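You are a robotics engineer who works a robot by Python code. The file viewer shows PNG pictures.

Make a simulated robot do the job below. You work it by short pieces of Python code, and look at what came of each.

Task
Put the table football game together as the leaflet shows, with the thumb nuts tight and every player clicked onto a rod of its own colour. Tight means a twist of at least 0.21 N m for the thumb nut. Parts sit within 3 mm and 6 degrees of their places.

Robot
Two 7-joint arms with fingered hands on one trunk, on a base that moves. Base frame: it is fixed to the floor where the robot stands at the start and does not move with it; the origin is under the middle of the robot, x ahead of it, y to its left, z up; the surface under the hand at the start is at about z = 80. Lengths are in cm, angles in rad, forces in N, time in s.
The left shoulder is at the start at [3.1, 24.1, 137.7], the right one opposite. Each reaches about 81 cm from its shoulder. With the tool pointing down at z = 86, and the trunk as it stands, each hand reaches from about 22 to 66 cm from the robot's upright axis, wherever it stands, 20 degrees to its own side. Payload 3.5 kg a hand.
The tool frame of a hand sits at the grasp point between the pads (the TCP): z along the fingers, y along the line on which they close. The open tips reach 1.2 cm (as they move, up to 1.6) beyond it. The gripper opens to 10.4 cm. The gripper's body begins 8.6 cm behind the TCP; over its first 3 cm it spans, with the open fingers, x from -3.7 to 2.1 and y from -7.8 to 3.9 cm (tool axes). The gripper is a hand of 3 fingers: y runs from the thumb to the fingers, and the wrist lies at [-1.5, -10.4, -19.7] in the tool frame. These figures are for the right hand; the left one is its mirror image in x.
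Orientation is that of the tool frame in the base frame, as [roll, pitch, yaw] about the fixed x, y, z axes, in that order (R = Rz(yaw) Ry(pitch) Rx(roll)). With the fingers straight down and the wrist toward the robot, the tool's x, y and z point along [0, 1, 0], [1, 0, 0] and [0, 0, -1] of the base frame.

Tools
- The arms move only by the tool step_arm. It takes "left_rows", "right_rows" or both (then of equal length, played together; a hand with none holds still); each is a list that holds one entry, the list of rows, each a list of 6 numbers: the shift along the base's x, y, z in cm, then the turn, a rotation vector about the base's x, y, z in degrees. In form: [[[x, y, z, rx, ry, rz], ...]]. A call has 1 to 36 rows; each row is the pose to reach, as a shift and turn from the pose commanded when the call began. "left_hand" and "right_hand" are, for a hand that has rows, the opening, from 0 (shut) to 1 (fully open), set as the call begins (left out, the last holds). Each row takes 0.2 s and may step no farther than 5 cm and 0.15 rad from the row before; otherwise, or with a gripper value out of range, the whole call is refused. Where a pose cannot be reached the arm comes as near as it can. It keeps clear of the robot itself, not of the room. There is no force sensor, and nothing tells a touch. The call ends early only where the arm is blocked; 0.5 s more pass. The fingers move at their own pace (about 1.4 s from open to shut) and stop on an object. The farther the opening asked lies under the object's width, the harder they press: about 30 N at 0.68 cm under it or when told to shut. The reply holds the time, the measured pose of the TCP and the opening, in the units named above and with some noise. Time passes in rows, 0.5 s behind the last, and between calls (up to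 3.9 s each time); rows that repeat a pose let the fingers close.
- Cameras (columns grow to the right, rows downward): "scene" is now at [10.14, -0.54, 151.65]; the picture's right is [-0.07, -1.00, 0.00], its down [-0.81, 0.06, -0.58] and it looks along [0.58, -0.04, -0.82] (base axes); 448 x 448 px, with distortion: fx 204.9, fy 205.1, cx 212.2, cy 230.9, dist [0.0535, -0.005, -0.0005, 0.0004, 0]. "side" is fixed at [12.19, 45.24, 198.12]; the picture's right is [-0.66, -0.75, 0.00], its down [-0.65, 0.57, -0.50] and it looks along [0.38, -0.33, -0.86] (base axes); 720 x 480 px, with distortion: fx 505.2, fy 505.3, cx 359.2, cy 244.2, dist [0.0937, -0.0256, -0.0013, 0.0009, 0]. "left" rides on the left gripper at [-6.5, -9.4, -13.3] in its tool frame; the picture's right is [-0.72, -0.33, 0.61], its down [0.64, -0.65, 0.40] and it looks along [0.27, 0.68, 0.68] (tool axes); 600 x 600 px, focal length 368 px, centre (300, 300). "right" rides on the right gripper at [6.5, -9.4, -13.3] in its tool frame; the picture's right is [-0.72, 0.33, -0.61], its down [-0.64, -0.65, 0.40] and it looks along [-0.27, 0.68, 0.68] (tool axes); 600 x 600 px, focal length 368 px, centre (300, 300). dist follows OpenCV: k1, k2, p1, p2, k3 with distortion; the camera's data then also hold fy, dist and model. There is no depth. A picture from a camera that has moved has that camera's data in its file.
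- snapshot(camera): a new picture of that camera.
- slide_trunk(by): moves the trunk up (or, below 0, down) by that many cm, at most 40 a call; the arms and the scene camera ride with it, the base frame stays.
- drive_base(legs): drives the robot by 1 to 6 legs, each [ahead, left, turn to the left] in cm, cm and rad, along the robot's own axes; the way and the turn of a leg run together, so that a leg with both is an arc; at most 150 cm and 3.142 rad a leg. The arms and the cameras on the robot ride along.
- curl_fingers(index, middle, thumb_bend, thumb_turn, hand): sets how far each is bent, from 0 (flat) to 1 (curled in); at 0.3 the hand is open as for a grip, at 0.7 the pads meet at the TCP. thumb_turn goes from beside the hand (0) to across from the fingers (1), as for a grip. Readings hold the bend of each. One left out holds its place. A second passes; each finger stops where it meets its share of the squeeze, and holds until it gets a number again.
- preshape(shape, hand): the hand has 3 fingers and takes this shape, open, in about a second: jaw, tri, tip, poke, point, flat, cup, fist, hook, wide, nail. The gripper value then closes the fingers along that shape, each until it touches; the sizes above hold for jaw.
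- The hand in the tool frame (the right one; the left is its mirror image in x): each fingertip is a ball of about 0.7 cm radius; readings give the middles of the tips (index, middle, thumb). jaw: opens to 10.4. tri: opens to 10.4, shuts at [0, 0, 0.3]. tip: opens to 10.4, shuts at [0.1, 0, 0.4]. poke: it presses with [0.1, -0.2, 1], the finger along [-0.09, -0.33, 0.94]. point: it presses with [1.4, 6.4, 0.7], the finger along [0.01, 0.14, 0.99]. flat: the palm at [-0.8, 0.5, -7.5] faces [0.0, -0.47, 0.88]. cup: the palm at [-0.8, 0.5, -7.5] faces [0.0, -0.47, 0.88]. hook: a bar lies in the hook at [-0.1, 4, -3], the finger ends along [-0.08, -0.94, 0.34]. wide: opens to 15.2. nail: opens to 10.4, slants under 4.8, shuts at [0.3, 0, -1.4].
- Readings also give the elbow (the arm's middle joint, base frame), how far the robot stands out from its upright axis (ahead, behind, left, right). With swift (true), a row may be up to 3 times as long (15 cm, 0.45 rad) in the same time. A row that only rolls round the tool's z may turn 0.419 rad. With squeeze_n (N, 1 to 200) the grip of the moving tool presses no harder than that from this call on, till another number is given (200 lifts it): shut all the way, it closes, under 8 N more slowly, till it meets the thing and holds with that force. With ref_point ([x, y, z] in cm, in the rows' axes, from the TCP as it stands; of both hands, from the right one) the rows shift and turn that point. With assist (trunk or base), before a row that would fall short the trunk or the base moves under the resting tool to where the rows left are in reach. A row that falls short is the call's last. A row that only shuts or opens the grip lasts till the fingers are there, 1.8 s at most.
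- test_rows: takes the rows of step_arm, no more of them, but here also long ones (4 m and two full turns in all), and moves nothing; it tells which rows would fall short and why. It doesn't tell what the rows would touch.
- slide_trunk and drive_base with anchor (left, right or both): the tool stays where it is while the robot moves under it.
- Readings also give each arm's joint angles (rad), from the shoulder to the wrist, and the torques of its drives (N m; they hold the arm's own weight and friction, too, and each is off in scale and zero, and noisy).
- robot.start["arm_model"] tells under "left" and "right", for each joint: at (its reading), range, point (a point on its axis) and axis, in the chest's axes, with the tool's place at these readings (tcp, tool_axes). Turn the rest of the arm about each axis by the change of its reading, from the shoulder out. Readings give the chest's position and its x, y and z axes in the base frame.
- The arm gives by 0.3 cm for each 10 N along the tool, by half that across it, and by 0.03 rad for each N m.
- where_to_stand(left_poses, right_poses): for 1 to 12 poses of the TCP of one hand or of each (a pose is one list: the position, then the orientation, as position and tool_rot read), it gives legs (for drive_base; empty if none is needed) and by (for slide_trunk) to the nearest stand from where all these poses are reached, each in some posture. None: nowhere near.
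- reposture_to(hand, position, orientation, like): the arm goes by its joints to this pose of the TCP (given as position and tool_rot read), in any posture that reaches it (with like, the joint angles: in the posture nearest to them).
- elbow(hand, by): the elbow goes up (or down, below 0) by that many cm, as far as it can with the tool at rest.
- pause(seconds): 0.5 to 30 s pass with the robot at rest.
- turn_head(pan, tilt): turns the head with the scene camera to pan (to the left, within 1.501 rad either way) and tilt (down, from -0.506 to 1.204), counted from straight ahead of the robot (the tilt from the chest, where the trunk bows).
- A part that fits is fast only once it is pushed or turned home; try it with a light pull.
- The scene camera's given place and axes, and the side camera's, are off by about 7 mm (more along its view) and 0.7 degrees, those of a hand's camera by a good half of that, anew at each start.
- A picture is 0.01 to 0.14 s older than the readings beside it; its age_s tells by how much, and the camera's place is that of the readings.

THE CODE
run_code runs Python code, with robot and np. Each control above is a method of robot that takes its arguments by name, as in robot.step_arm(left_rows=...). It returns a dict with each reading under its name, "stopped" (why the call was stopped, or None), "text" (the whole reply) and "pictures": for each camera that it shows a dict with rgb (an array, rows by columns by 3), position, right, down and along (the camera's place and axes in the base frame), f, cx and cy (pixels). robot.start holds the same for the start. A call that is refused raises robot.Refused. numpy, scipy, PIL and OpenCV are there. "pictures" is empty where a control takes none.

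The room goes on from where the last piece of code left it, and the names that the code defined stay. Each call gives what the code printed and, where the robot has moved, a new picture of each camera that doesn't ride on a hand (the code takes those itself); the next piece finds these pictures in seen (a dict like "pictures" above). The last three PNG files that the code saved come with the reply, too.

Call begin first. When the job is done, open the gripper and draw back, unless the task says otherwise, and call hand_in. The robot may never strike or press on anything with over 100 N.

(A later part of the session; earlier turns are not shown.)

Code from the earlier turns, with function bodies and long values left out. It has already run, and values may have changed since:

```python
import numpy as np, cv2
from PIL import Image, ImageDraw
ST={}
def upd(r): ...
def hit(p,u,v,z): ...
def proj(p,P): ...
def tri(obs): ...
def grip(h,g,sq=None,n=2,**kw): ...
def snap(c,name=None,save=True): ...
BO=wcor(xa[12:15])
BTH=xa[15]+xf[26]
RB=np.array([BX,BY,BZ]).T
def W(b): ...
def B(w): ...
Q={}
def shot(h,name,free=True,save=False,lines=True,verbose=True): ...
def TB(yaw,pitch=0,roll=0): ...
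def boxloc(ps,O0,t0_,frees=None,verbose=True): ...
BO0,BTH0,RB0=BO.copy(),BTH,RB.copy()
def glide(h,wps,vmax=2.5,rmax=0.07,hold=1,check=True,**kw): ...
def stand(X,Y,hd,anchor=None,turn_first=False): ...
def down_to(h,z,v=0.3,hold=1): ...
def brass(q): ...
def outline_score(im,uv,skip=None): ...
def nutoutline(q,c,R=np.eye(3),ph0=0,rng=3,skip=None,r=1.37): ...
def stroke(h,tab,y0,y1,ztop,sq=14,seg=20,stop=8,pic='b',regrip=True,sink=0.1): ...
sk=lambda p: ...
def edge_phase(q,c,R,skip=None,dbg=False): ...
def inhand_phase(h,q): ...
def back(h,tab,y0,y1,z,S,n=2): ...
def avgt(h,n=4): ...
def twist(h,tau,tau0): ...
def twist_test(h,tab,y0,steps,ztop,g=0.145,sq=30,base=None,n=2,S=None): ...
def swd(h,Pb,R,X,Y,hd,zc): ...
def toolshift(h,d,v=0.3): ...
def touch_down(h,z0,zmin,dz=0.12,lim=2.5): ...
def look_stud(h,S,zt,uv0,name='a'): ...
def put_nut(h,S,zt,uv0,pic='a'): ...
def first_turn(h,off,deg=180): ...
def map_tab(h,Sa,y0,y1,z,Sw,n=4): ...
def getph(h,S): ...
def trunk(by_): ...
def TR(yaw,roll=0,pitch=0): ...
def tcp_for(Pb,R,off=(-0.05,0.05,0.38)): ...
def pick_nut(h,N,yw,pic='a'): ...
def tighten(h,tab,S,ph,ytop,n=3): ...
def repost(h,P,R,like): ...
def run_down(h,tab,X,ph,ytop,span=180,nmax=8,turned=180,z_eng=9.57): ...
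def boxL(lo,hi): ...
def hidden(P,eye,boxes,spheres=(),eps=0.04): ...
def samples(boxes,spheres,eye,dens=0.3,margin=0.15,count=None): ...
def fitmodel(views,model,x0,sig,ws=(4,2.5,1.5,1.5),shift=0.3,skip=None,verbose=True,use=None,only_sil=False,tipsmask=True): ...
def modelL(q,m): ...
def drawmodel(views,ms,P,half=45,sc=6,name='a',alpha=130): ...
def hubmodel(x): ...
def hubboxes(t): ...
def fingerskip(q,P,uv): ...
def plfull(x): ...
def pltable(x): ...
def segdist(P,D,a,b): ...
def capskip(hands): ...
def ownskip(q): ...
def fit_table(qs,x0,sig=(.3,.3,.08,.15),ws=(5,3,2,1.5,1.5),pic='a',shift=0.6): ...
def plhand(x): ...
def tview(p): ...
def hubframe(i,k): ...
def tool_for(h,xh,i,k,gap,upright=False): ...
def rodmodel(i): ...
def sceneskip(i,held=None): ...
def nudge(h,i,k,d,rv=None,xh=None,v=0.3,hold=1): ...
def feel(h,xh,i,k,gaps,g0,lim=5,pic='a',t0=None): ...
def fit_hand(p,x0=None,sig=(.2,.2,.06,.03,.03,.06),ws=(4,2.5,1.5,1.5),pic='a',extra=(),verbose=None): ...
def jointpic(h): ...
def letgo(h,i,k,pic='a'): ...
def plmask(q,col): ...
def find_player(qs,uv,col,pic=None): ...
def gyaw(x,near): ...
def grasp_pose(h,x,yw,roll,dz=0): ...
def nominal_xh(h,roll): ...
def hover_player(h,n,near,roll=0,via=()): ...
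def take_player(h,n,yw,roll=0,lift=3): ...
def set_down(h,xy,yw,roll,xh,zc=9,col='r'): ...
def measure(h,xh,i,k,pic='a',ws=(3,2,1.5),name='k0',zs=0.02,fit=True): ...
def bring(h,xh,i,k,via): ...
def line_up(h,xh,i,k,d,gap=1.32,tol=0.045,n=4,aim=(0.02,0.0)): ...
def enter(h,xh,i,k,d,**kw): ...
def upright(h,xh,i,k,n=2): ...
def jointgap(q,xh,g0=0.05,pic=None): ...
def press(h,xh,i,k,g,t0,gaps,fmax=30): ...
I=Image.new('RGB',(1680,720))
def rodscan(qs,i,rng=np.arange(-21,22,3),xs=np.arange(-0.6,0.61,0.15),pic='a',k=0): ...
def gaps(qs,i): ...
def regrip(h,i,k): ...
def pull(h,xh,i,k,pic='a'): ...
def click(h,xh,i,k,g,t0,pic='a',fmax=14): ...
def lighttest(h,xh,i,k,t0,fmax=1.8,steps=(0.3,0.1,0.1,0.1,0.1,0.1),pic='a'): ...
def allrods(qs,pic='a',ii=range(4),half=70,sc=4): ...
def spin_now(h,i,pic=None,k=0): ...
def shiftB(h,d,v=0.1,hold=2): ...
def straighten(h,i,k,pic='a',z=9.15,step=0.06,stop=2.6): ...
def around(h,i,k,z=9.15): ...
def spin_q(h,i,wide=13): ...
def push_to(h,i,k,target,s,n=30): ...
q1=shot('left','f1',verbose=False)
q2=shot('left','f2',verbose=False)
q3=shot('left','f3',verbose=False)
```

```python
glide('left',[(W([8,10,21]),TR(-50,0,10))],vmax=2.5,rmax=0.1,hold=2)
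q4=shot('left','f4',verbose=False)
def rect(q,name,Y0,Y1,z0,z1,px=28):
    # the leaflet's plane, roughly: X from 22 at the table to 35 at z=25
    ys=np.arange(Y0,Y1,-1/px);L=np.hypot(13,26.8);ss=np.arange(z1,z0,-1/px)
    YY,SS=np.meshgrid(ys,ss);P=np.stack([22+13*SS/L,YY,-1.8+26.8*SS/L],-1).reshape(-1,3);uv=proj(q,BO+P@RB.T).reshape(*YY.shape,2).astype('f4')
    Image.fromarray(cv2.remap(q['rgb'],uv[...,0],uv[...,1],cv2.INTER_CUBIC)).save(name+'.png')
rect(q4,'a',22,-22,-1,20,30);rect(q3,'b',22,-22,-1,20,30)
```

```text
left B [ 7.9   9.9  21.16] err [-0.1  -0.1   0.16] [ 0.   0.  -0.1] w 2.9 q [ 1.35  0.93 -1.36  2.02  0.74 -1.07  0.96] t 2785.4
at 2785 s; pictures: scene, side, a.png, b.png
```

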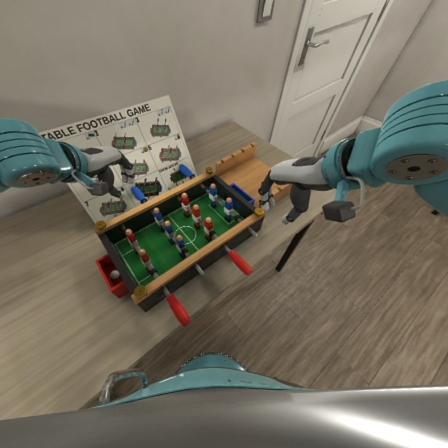

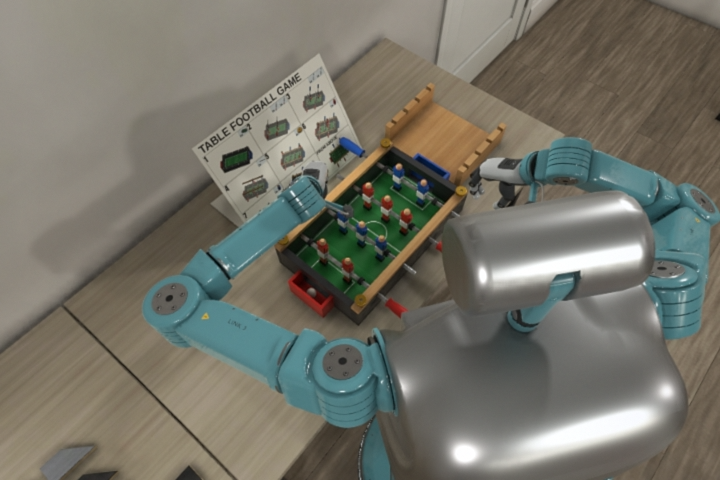

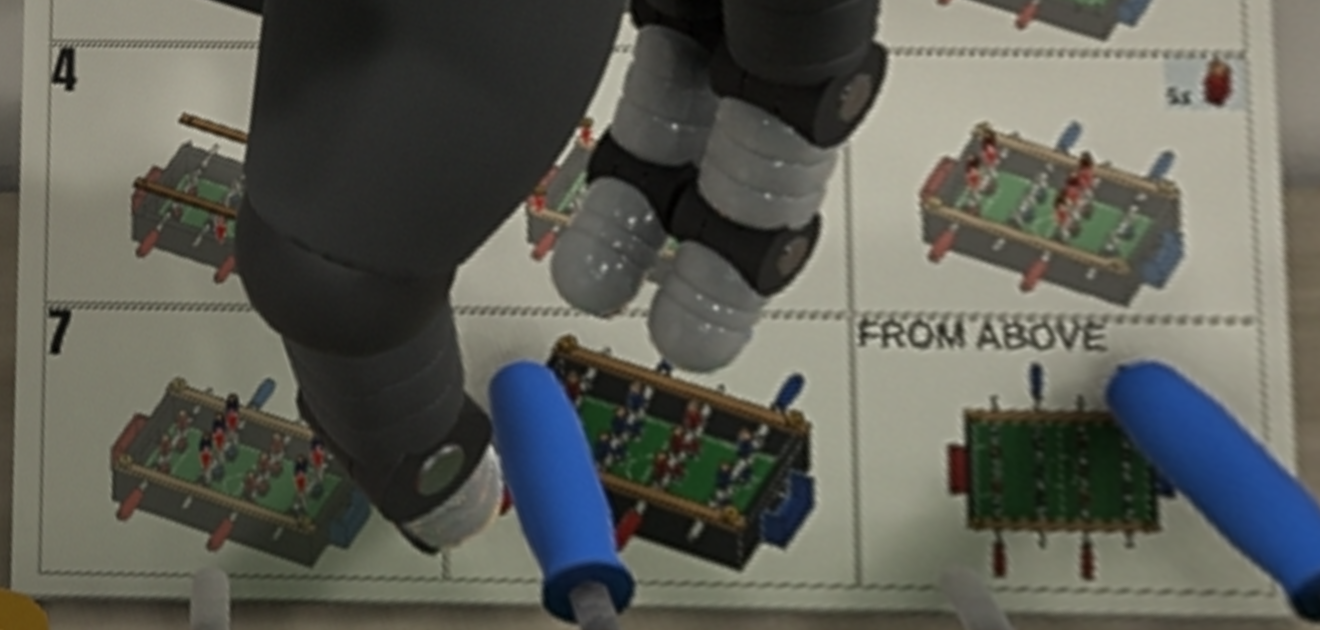

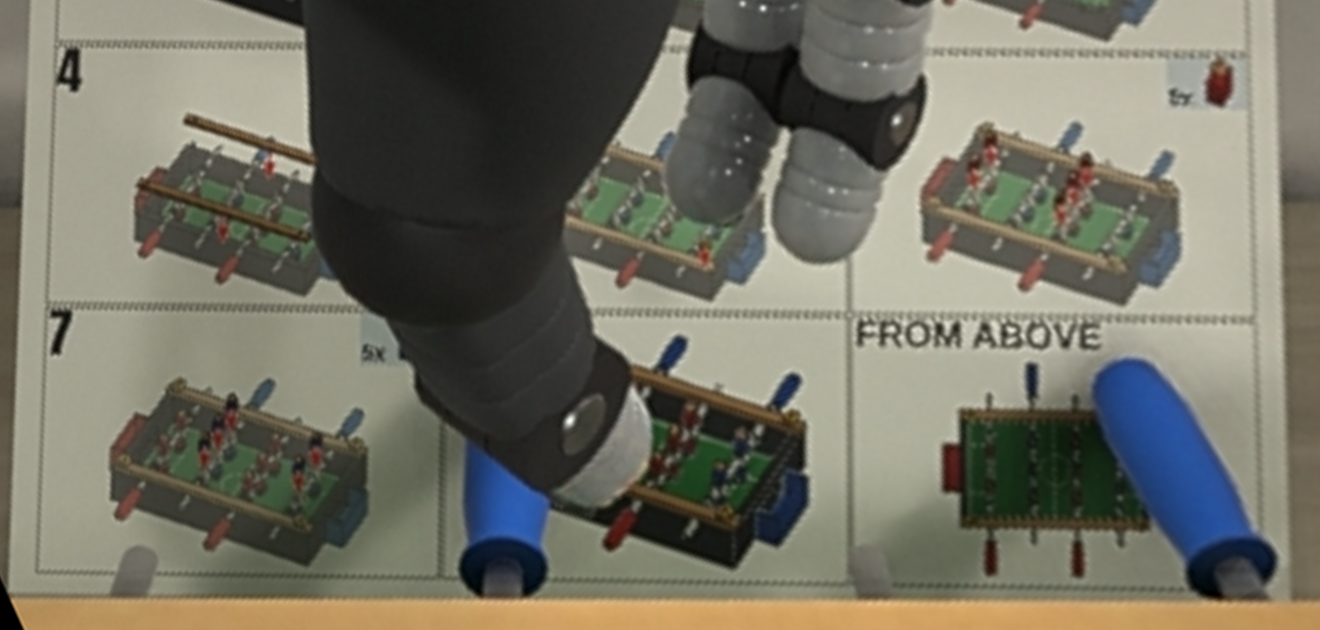

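```python
c=[(k,v) for k,v in globals().items() if isinstance(v,np.ndarray) and v.shape==(3,) and np.linalg.norm(v-BO)<7 and abs(v[2]-BO[2])<0.6]
for k,v in c: print(k,v.round(2),B(v).round(2))
r=boxloc([Q['f4']['raw'],Q['f3']['raw']],BO,BTH)
s0=robot.start['pictures']['side'];s1=seen['side']
I=Image.new('RGB',(1500,750));box=(250,110,500,360)
for j,s in enumerate((s0,s1)): I.paste(Image.fromarray(s['rgb']).crop(box).resize((750,750),Image.BICUBIC),(750*j,0))
I.save('a.png')
```

```text
O [66.38 -2.55 81.79] [ 4.84  0.02 -0.07]
BO [61.59 -3.22 81.86] [0. 0. 0.]
O_ [61.63 -3.2  81.86] [0.04 0.01 0.  ]
BO0 [66.36 -2.46 81.86] [4.83 0.11 0.  ]
Traceback (most recent call last):
  File "code286", line 3, in <module>
    r=boxloc([Q['f4']['raw'],Q['f3']['raw']],BO,BTH)
  File "code37", line 37, in boxloc
    Ls=[find_lines(q,O,t,G,0.9 if it==0 else 0.5) for q in qs];Fs=[leaf_obs(q) for q in qs]
                                                                   ~~~~~~~~^^^
  File "code37", line 22, in leaf_obs
    Gm,M=lrect(q);out=[];hs=14
         ~~~~~^^^
  File "code37", line 11, in lrect
    a=rect(q,LO,lex,ley,-1,43,-1,32,LRES,None)
TypeError: rect() takes from 6 to 7 positional arguments but 10 were given
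at 2785 s; pictures: none, as the robot has not moved
```

```python
import linecache,ast
src=None
for k,v in linecache.cache.items():
    if k.startswith('code') and len(v)>2:
        t=''.join(v[2])
        if 'def rect(' in t:
            for n in ast.parse(t).body:
                if isinstance(n,ast.FunctionDef) and n.name=='rect' and len(n.args.args)>=9: src=ast.get_source_segment(t,n);print(k)
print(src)
if src: exec(src,globals())
r=boxloc([Q['f4']['raw'],Q['f3']['raw'],Q['f1']['raw']],BO,BTH);print('from start',np.linalg.norm((r[0]-BO0)[:2]).round(2),[ (k,np.degrees(globals()[k]).round(2)) for k in ('BTH0','BTH') if k in globals()])
s0=robot.start['pictures']['side'];s1=seen['side']
I=Image.new('RGB',(1500,750));box=(250,110,500,360)
for j,s in enumerate((s0,s1)): I.paste(Image.fromarray(s['rgb']).crop(box).resize((750,750),Image.BICUBIC),(750*j,0))
I.save('a.png')
```

```text
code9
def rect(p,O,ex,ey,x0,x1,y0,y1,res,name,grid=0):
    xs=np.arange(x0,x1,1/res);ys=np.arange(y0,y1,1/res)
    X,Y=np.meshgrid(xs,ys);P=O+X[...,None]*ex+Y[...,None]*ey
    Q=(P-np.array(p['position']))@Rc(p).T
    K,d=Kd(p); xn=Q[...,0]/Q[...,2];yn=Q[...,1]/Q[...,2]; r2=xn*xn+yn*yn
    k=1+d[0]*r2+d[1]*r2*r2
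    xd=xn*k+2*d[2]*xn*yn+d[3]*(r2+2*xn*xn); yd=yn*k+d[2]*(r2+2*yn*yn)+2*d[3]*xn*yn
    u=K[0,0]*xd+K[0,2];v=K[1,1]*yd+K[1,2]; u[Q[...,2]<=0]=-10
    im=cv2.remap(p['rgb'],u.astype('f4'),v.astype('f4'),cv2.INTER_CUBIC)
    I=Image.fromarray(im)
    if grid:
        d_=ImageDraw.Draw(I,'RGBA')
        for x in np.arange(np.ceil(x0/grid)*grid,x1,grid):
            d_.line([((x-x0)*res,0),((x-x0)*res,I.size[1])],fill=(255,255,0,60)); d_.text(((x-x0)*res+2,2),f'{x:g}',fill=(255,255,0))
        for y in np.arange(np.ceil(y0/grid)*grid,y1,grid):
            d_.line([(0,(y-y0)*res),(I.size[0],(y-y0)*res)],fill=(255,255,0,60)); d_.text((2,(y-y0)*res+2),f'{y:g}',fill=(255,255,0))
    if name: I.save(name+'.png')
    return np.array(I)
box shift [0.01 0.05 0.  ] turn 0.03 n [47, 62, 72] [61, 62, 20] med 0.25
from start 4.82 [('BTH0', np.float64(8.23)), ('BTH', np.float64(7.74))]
at 2785 s; pictures: a.png
```

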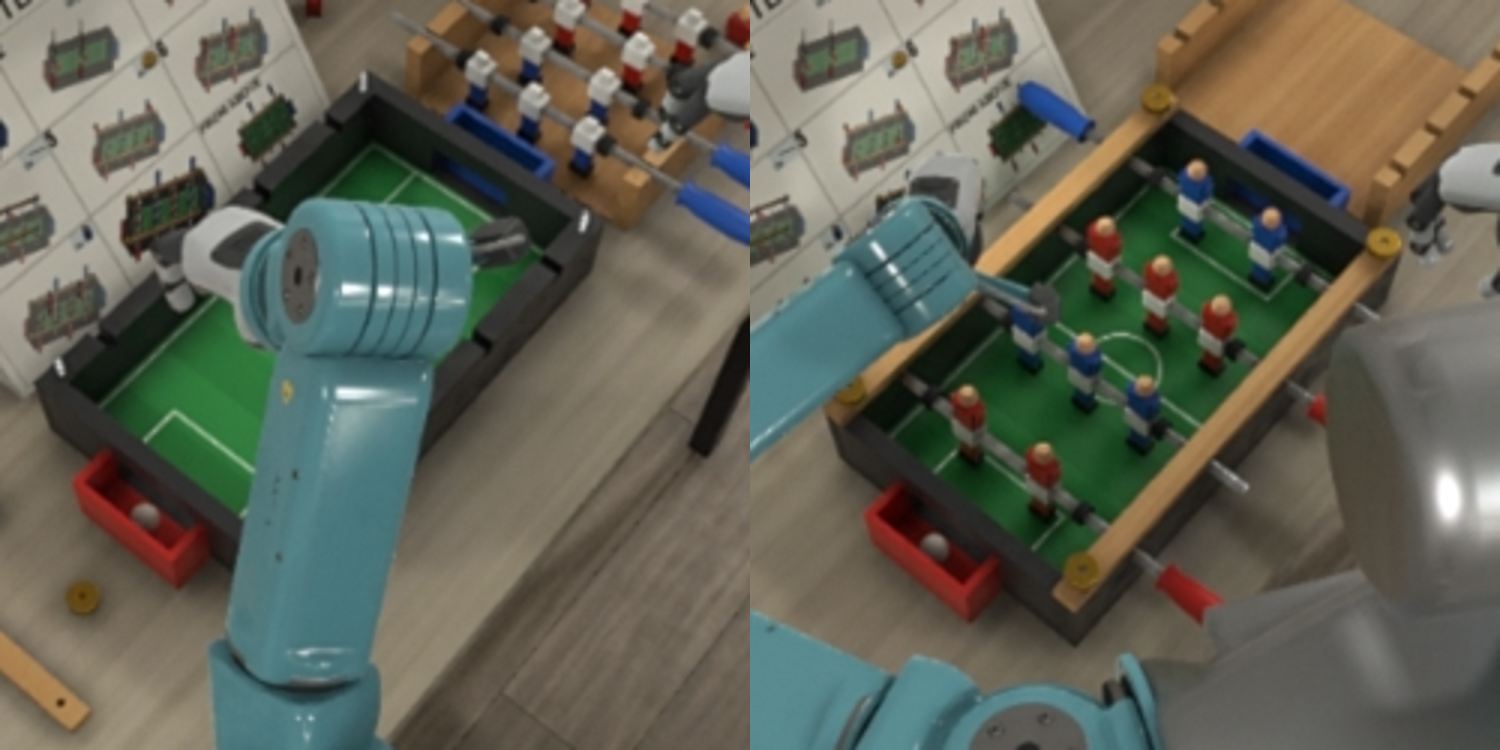

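```python
s1=snap('side',save=False)
def ballc(s,uv0):
    g=s['rgb'].astype('f4');x0,y0=int(uv0[0])-9,int(uv0[1])-9;c=g[y0:y0+19,x0:x0+19]
    c=cv2.resize(c,None,fx=8,fy=8,interpolation=cv2.INTER_CUBIC);w=np.clip((c[...,1]/np.maximum(c[...,0],1)-0.45)/0.3,0,1)*(c[...,1]>35)
    yy,xx=np.mgrid[:152,:152];w*=(np.hypot(xx-76,yy-76)<56)
    return np.array([x0+((w*xx).sum()/w.sum()+.5)/8-.5,y0+((w*yy).sum()/w.sum()+.5)/8-.5]),Image.fromarray(np.uint8(np.clip(c*(0.4+0.6*w[...,None])*1.5,0,255))).resize((456,456))
u0,i0=ballc(s0,(298,281));u1,i1=ballc(s1,(311,292));print(u0,u1)
b0,b1=hit(s0,*u0,BO[2]+0.0),hit(s0,*u1,BO[2]+0.0);print(B(b0).round(2),B(b1).round(2),np.linalg.norm(b1-b0).round(2))
I=Image.new('RGB',(912,456));I.paste(i0,(0,0));I.paste(i1,(456,0));I.save('a.png')
print(B(hit(Q['f1'],787*0.6,675*0.6,BO[2]+0)).round(2),B(hit(Q['r1'],473,440,BO[2]+0)).round(2))
print(B(tri([(Q['f1'],(787*0.6,675*0.6)),(Q['r1'],(473,440))])[0]) if 0 else '')
J=Image.new('RGB',(1400,700))
for j,(s,bx) in enumerate(((s0,(268,252,338,322)),(s1,(278,259,348,329)))): J.paste(Image.fromarray(s['rgb']).crop(bx).resize((700,700),Image.BICUBIC),(700*j,0))
J.save('b.png')
```

```text
[298.597 280.864] [311.545 291.178]
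[ 6.27 21.66  0.  ] [ 1.78 21.62  0.  ] 4.49
[ 0.45 23.46  0.  ] [ 0.46 23.56  0.  ]
at 2785 s; pictures: a.png, b.png
```

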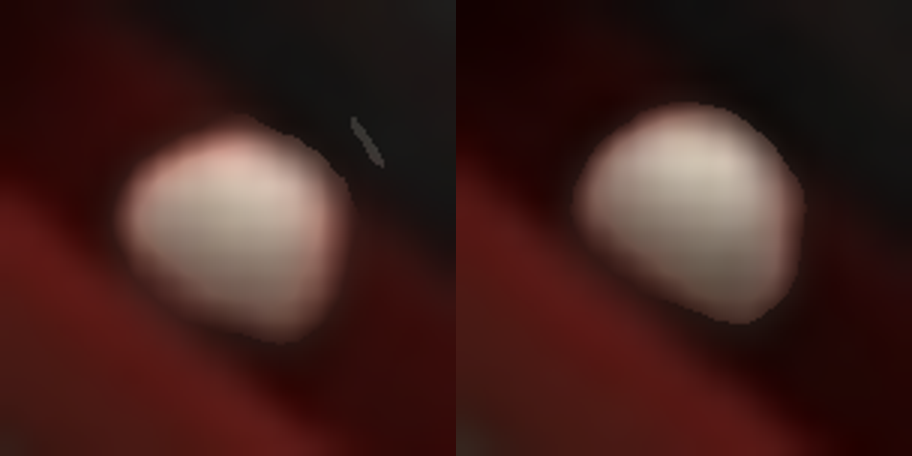

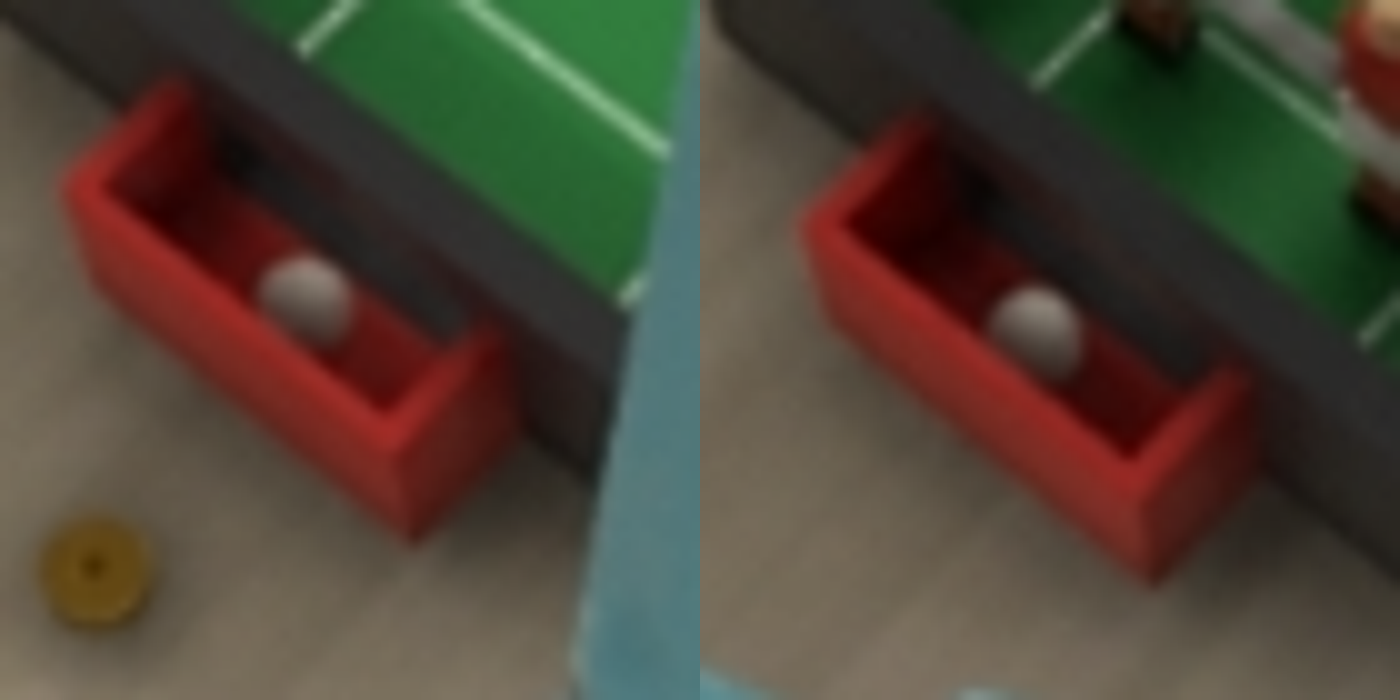

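```python
glide('left',[(W([4,24,18]),TB(-75))],vmax=2.5,rmax=0.1,hold=2)
upd(robot.pause(seconds=30))
q1=shot('left','f1',verbose=False);allrods([q1],pic=None)
glide('left',[(W([0,25,30]),TB(-70))],vmax=2.5,rmax=0.1,hold=1)
grip('left',1.0,sq=200,n=3,verbose=False);grip('right',1.0,sq=200,n=3,verbose=False)
trunk(4)
stand(-68,25,-20)
print(ST['left_gripper_width'],ST['right_gripper_width'])
s1=snap('side',save=False);Image.fromarray(s1['rgb']).crop((260,120,490,340)).resize((1035,990),Image.BICUBIC).save('a.png')
```

```text
left B [ 4.02 24.05 17.94] err [ 0.02  0.05 -0.06] [0.1 0.  0.1] w 2.9 q [ 1.31  1.37 -1.41  2.15  1.35 -0.82  0.1 ] t 2787.7
rod 0 [-0.06 14.87  5.6   0.06  4.02] spin 3.3
rod 1 [-0.06  4.88  5.62  0.02  6.23] spin 1.0
rod 2 [-0.03 -5.06  5.63  0.02  6.21] spin 1.1
rod 3 [ -0.05 -14.9    5.61   0.02   4.  ] spin 1.2
left B [-0.13 24.96 29.88] err [-0.13 -0.04 -0.12] [-0.1 -0.2 -0.1] w 2.9 q [ 1.52  1.44 -1.18  2.35  1.53 -1.14  0.33] t 2819.8
chest [14.37, 14.19, 129.75] None L [-0. 25. 34.] R [-22.3 -10.6  29.1]
base [-67.6  25.4 -20.6] None 2827.9 [] L [-22.8  36.5  34. ] R [-36.   -3.5  29. ]
10.38 10.24
at 2828 s; pictures: scene, side, a.png
```

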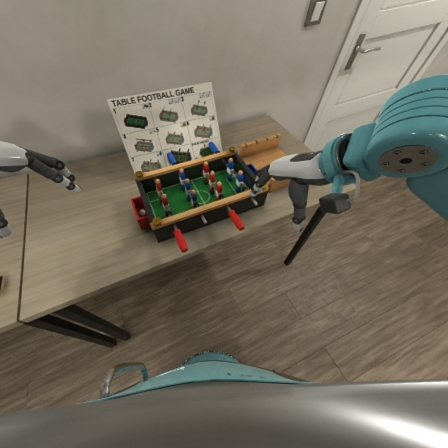

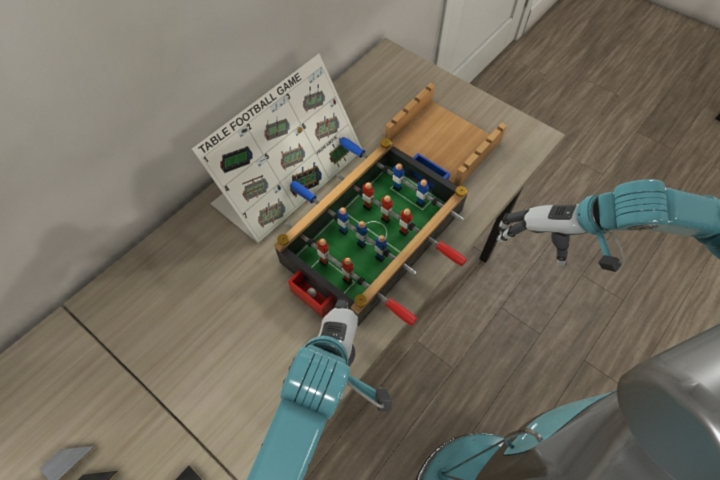

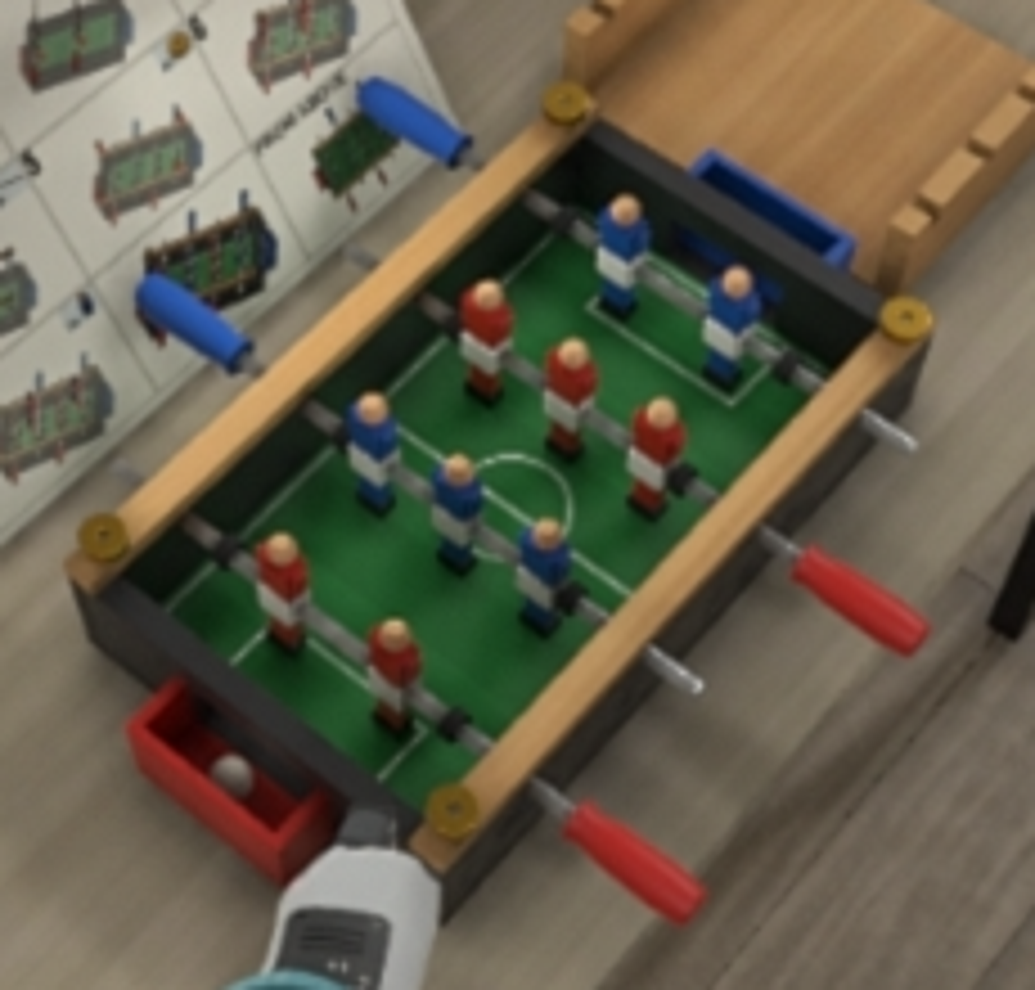

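Request:
hand_in()

```text
Handed in.
```

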